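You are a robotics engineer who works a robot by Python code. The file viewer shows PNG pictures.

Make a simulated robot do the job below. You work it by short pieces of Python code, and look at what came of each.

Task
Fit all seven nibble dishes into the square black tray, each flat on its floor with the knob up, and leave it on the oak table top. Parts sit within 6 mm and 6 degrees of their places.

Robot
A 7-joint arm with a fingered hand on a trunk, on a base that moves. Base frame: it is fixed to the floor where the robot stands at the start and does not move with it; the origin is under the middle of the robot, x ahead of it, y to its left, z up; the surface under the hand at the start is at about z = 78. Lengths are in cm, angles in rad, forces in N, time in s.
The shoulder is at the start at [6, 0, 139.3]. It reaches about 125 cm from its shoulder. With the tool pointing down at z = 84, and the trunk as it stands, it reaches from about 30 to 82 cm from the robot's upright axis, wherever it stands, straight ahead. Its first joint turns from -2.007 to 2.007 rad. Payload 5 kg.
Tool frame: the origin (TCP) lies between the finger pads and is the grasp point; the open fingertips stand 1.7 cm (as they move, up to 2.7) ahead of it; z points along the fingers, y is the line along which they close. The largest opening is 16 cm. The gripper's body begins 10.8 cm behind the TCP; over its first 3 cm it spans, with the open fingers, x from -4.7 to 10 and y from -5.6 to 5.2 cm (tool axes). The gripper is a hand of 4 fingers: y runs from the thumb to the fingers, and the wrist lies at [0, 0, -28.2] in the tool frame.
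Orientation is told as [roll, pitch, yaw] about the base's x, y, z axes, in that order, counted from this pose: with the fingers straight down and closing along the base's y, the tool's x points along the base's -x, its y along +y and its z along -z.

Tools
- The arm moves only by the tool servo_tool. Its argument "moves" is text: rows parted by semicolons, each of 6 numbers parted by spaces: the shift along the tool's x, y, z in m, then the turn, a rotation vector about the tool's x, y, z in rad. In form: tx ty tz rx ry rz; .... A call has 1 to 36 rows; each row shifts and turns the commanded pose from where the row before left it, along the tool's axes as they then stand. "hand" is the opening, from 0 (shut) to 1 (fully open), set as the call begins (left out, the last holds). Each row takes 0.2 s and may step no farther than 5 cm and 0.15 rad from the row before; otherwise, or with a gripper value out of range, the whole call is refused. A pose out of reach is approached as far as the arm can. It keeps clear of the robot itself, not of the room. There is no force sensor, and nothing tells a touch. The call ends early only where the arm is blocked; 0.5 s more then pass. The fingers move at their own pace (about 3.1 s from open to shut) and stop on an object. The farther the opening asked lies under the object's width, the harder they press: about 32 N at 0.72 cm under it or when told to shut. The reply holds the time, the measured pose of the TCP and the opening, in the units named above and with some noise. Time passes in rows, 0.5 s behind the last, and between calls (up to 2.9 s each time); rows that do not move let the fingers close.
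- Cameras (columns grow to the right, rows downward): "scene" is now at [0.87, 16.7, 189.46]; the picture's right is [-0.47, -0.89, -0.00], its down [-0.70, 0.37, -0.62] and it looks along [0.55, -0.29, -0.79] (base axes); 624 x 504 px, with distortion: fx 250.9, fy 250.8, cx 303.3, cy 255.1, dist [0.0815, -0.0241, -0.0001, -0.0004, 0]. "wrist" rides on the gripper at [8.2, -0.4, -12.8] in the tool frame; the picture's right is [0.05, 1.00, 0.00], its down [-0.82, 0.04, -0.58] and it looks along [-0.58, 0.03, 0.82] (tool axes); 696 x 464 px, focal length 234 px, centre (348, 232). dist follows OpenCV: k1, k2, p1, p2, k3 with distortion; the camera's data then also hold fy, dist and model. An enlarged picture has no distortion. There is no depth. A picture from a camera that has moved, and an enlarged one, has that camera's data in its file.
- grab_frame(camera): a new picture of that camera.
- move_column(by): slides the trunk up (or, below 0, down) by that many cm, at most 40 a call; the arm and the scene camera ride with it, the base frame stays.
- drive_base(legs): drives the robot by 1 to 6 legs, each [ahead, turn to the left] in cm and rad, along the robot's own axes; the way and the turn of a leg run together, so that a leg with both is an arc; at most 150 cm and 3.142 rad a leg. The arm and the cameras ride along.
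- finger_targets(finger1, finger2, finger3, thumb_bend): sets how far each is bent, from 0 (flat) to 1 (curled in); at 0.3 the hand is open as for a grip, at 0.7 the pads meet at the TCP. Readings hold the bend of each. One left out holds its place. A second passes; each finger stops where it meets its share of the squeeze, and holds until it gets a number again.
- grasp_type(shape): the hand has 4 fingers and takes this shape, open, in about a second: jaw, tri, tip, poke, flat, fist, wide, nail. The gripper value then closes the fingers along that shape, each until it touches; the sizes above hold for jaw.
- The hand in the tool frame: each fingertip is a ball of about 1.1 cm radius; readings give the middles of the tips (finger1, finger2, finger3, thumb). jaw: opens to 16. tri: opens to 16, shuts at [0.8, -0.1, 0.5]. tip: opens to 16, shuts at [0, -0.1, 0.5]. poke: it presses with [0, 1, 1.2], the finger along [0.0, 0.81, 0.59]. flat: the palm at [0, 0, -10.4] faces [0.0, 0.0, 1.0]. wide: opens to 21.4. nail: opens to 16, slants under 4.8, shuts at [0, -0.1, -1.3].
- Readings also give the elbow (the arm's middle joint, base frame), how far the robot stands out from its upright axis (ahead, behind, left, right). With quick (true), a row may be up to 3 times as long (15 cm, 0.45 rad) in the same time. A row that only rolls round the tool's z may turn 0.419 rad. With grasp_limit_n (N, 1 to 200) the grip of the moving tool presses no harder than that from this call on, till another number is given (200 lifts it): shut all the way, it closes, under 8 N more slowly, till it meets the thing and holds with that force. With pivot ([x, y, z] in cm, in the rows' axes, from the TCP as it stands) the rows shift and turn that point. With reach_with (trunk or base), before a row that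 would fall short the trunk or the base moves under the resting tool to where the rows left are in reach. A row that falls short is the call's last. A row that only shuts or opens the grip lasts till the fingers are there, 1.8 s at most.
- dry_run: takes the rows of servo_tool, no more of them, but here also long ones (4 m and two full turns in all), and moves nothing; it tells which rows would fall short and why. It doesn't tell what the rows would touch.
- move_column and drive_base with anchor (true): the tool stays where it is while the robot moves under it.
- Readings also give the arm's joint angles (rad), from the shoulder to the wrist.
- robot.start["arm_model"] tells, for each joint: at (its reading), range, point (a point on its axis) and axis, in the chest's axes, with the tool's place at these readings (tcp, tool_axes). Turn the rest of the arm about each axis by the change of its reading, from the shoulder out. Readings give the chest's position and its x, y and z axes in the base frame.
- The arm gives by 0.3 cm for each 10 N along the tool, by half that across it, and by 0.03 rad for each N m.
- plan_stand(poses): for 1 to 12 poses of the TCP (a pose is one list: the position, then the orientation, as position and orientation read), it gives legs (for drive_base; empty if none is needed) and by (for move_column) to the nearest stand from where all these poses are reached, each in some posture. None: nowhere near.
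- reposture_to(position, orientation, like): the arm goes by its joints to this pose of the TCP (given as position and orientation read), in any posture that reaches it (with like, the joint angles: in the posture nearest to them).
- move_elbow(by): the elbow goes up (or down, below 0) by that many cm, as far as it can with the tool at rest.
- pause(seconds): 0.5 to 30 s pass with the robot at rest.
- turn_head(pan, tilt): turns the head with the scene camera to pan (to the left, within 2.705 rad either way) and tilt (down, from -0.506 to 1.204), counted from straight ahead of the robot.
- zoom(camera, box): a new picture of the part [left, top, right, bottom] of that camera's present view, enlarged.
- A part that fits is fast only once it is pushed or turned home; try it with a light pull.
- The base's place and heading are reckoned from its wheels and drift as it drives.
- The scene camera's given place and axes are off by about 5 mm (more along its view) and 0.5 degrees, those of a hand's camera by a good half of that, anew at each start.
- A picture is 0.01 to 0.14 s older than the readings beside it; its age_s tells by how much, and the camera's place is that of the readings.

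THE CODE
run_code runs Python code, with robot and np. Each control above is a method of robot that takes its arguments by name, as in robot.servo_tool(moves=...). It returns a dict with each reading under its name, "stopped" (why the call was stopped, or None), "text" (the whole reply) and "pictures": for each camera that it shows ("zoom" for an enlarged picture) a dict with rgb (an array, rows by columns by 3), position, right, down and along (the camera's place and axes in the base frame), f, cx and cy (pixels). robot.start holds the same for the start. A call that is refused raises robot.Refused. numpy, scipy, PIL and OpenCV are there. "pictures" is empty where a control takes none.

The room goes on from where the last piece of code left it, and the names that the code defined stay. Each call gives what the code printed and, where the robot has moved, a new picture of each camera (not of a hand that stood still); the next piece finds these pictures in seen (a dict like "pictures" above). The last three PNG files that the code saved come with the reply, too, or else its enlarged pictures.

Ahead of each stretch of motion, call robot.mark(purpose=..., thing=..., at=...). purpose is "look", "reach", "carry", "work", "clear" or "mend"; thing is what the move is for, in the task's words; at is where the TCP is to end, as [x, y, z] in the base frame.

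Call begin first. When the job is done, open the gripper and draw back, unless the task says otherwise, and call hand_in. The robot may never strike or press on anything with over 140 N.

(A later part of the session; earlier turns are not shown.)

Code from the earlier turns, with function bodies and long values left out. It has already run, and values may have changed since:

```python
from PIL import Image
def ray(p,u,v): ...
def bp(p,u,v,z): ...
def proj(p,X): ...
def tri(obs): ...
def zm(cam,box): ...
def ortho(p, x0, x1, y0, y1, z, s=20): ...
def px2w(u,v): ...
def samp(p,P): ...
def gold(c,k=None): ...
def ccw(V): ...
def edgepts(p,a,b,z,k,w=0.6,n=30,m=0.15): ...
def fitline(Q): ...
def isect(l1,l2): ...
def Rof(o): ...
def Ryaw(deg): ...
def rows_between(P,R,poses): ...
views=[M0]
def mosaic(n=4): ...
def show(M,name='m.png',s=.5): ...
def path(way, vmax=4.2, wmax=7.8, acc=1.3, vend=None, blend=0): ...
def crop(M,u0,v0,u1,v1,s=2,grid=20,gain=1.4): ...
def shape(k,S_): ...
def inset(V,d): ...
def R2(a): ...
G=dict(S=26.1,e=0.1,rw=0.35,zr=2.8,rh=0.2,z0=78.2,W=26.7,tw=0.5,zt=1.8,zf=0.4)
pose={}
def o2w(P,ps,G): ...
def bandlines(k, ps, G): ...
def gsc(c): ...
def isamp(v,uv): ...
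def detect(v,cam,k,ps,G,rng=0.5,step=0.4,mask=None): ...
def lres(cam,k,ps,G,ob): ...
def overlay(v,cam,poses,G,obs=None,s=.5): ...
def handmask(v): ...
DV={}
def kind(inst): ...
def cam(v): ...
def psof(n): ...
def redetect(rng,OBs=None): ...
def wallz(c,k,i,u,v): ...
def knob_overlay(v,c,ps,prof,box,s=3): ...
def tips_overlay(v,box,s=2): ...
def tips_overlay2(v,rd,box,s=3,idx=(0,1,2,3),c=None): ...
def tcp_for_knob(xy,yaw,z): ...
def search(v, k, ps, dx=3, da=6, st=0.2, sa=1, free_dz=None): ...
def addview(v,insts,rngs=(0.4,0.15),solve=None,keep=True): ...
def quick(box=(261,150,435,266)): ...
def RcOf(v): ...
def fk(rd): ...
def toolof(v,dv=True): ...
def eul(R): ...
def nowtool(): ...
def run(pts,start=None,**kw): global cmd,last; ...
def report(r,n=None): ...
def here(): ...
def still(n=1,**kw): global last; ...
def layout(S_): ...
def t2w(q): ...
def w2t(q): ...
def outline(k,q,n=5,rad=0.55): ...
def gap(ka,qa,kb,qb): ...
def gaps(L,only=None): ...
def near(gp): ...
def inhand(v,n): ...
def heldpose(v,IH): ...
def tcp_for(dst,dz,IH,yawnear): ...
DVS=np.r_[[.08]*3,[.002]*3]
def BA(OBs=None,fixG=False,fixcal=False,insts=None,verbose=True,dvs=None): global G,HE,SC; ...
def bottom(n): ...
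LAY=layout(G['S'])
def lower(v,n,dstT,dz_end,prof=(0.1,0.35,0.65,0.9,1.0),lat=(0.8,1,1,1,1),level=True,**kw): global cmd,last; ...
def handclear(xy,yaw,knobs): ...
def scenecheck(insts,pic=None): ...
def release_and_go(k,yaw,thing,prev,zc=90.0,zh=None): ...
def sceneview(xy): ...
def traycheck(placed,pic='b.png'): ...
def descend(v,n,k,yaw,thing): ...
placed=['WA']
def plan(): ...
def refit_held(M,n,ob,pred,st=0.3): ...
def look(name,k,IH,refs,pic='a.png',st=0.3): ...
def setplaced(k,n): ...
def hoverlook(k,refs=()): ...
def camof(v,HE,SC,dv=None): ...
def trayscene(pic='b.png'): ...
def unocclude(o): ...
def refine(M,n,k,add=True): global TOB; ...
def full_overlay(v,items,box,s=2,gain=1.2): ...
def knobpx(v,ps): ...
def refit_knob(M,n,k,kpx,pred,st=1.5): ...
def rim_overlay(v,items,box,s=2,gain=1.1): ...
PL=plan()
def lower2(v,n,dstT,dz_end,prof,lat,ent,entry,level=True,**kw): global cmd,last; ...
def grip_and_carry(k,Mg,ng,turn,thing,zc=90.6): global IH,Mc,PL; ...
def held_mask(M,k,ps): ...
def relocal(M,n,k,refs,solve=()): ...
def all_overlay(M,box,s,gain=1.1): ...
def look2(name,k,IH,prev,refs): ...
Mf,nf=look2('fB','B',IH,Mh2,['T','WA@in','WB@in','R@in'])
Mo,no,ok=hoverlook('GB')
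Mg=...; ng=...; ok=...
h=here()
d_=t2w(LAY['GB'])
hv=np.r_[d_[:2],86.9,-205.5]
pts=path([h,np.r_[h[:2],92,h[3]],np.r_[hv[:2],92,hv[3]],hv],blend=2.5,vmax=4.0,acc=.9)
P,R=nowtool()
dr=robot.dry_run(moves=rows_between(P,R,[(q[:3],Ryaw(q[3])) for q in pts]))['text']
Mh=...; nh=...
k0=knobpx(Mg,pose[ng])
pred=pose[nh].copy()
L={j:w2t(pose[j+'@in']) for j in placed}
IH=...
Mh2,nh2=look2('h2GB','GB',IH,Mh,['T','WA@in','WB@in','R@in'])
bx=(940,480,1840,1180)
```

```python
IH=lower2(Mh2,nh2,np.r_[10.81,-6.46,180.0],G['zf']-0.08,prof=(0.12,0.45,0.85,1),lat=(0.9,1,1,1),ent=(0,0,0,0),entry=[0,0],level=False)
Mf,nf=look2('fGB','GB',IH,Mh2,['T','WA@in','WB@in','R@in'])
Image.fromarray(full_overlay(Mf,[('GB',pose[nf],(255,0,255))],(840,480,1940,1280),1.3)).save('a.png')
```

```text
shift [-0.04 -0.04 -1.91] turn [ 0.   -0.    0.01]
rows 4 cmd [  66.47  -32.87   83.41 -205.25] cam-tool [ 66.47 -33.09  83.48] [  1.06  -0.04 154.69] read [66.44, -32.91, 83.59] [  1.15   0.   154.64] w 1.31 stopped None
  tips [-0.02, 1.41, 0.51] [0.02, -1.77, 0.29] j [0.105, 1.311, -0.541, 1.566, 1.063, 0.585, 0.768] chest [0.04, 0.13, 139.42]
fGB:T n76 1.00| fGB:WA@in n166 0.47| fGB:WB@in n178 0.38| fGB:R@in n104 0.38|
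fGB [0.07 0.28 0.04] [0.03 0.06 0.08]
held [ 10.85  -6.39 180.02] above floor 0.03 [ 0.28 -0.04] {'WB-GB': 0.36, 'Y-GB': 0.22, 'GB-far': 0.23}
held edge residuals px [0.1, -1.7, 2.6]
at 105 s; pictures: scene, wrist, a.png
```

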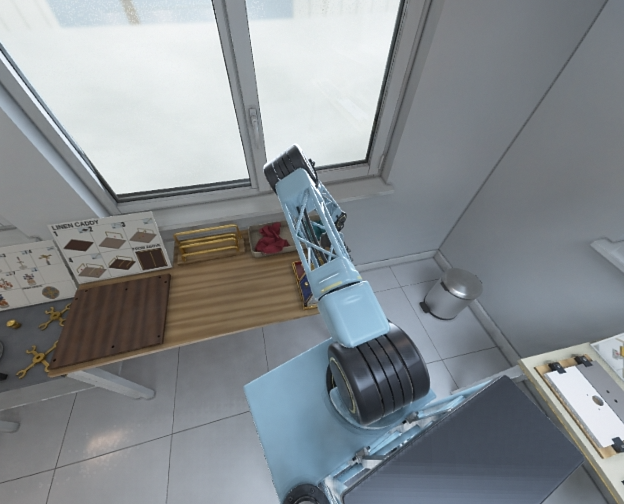

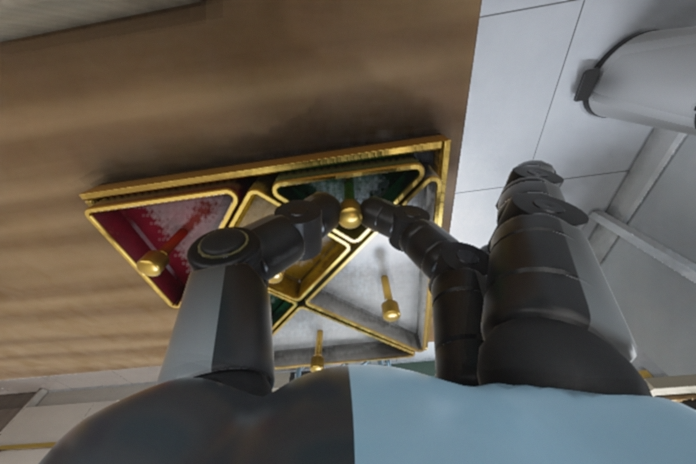

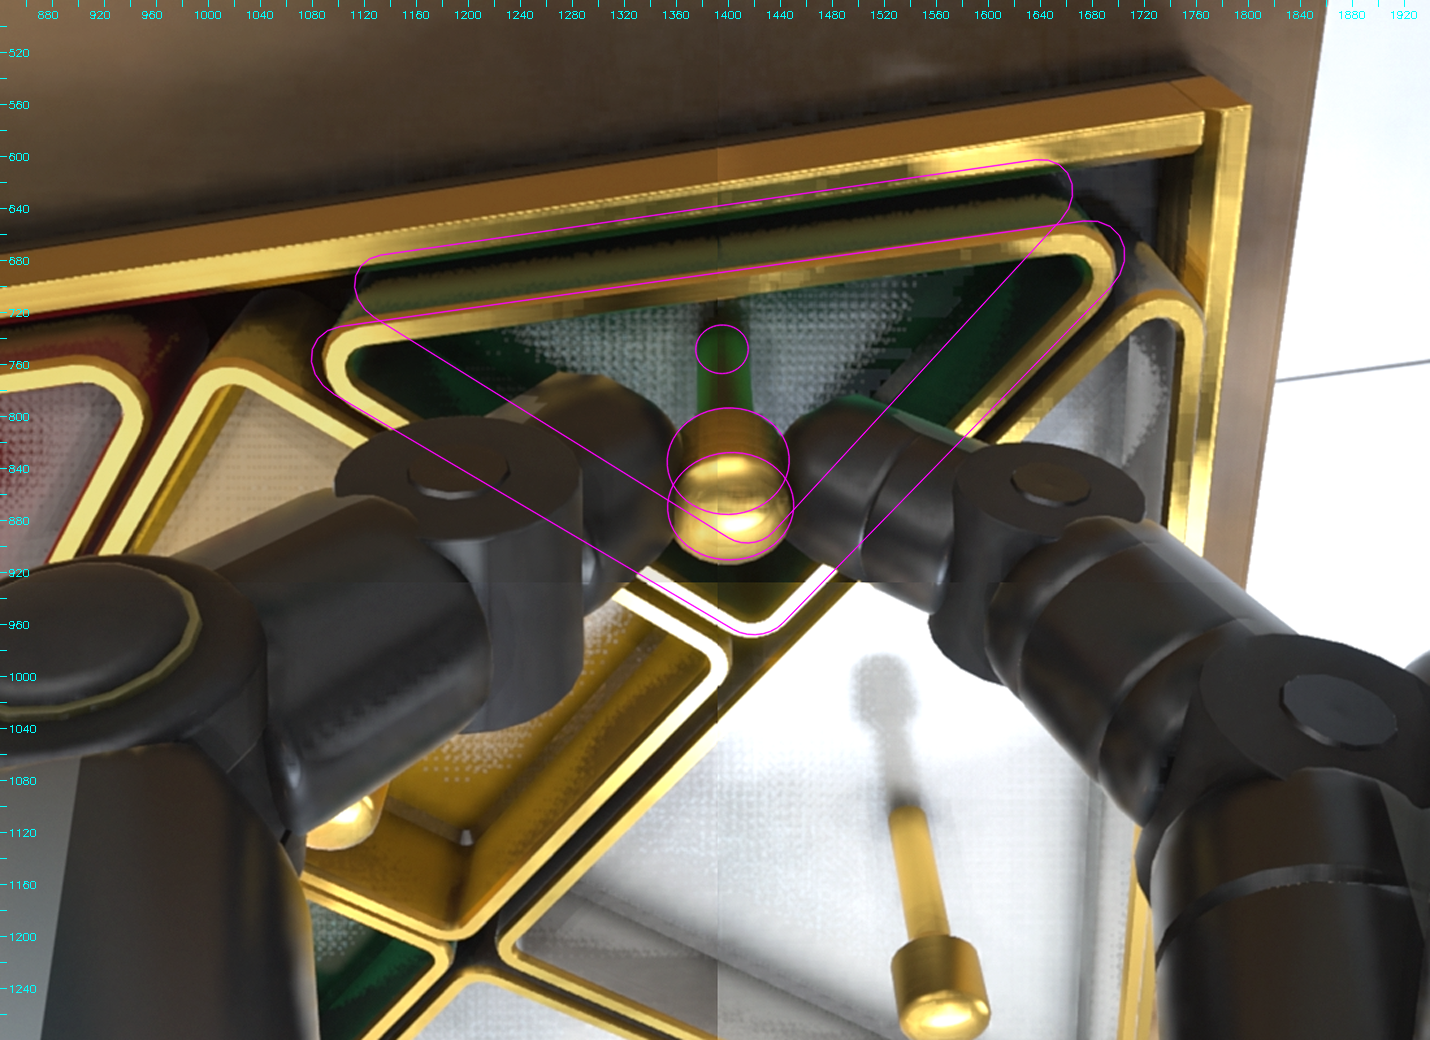

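```python
setplaced('GB',nf)
h=here();end=np.r_[h[0]-3.5,h[1]+4,104,h[3]]
robot.mark(purpose='clear',thing='last small green nibble dish',at=end[:3].tolist())
pts=np.vstack([h,h,path([h,np.r_[h[:2],92,h[3]],end],blend=3,vmax=3,acc=.7)])
r=run(pts,hand=1)
ME=mosaic();ME['name']='end';views.append(ME);DV[id(ME)]=DV[id(Mf)]*.8
refs=['T']+[k+'@in' for k in placed];new=[[ME,j,None] for j in refs]
for rg,sv in((0.25,[]),(0.15,[]),(0.12,refs[1:])):
    redetect(rg,new);unocclude(new[0]);BA(new,fixG=True,fixcal=True,insts=sv,verbose=rg==0.12,dvs=DVS*2)
nom=layout(G['S'])
for k in placed: print(k,'off its place (cm, cm, deg)',(w2t(pose[k+'@in'])-nom[k]+180)%360-180)
Image.fromarray(crop(ME,700,250,1950,1200,1.2,gain=1.1)).save('a.png')
Image.fromarray(all_overlay(ME,(700,250,1950,1200),1.2)).save('b.png')
```

```text
rows 14 cmd [  62.97  -29.09  104.   -205.31] cam-tool [ 63.04 -29.15 103.95] [  0.11   0.12 154.72] read [62.9, -28.93, 103.85] [  0.11   0.06 154.7 ] w 15.99 stopped None
  tips [-0.01, 9.13, 0.62] [-0.03, -9.2, 0.52] j [-0.045, 0.941, -0.684, 1.864, 0.93, 0.689, 0.808] chest [0.05, -0.03, 139.1]
end:T n124 0.95| end:WA@in n136 0.15| end:WB@in n158 0.17| end:R@in n170 0.43| end:Y@in n152 0.29| end:GA@in n104 0.25| end:B@in n152 0.29| end:GB@in n104 0.46|
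WA@in [ 49.2  -21.79 -14.03   0.     0.     0.  ]
WB@in [ 55.39 -32.33  75.57   0.     0.     0.  ]
R@in [ 68.16 -17.66  30.69   0.     0.     0.  ]
Y@in [ 63.93 -25.45  30.45   0.     0.     0.  ]
GA@in [  58.79  -19.85 -104.62    0.      0.      0.  ]
B@in [ 57.13 -13.8  -14.73   0.     0.     0.  ]
GB@in [ 66.44 -32.88 165.13   0.     0.     0.  ]
end [-0.08  0.27 -0.24] [ 0.08  0.14 -0.04]
WA off its place (cm, cm, deg) [ 0.04 -0.01  0.37]
WB off its place (cm, cm, deg) [-0.04  0.01 -0.02]
R off its place (cm, cm, deg) [-0.01  0.01  0.1 ]
Y off its place (cm, cm, deg) [ 0.    0.11 -0.15]
GA off its place (cm, cm, deg) [ 0.15 -0.09 -0.21]
B off its place (cm, cm, deg) [ 0.3  -0.08 -0.32]
GB off its place (cm, cm, deg) [-0.07  0.06 -0.46]
at 108 s; pictures: scene, wrist, a.png, b.png
```

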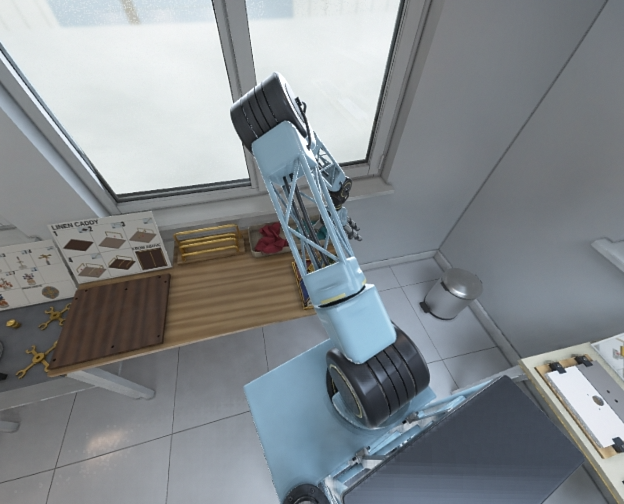

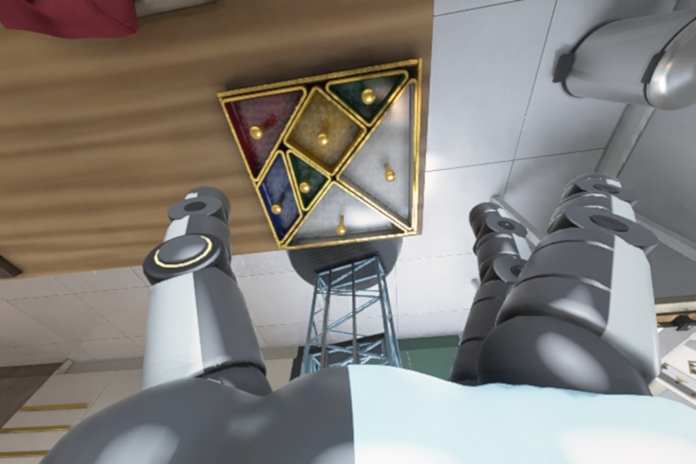

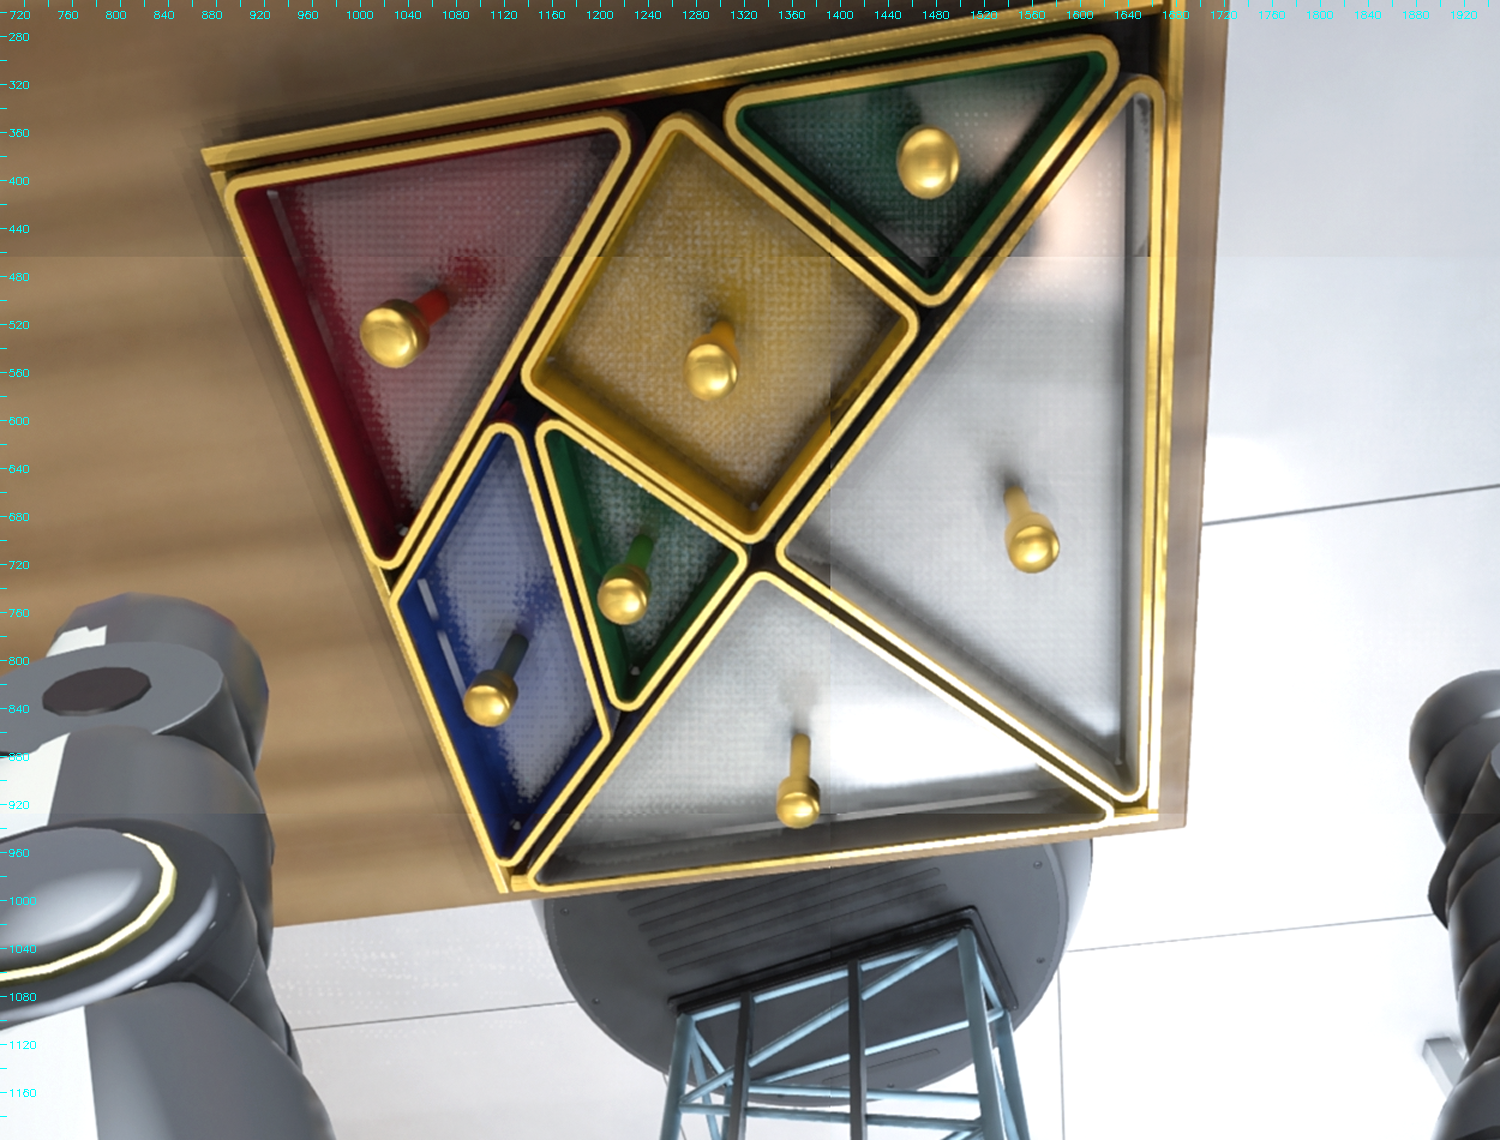

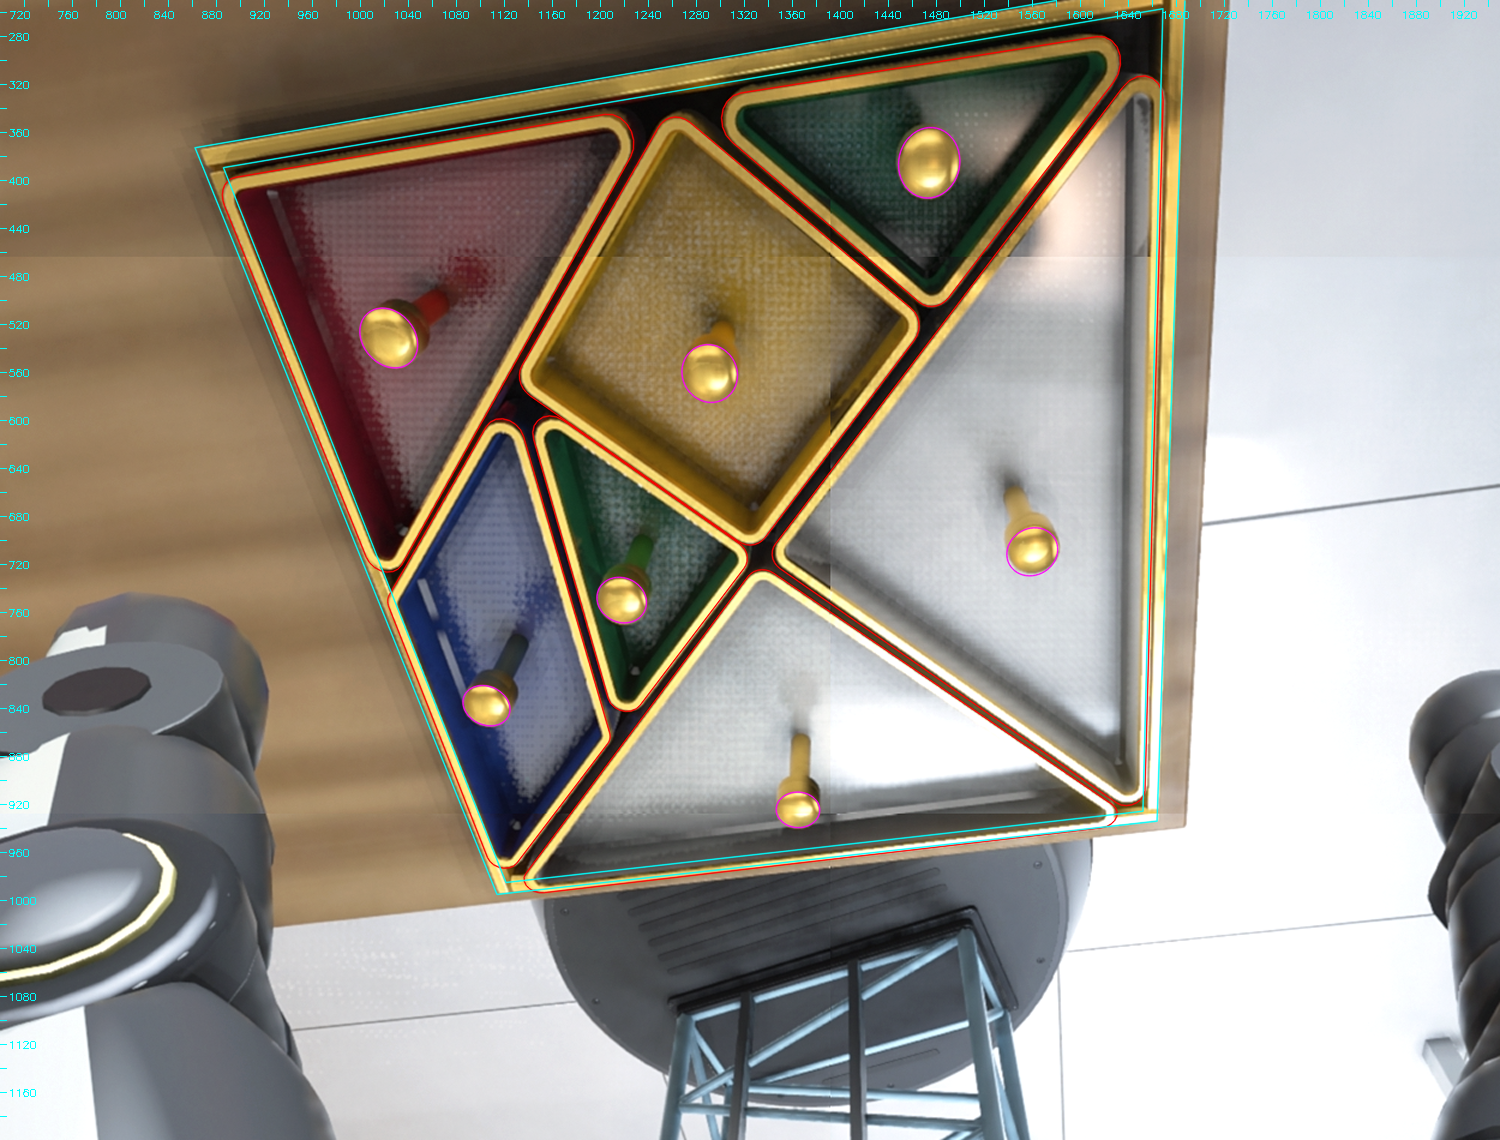

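Request:
hand_in()

```text
Handed in.
```

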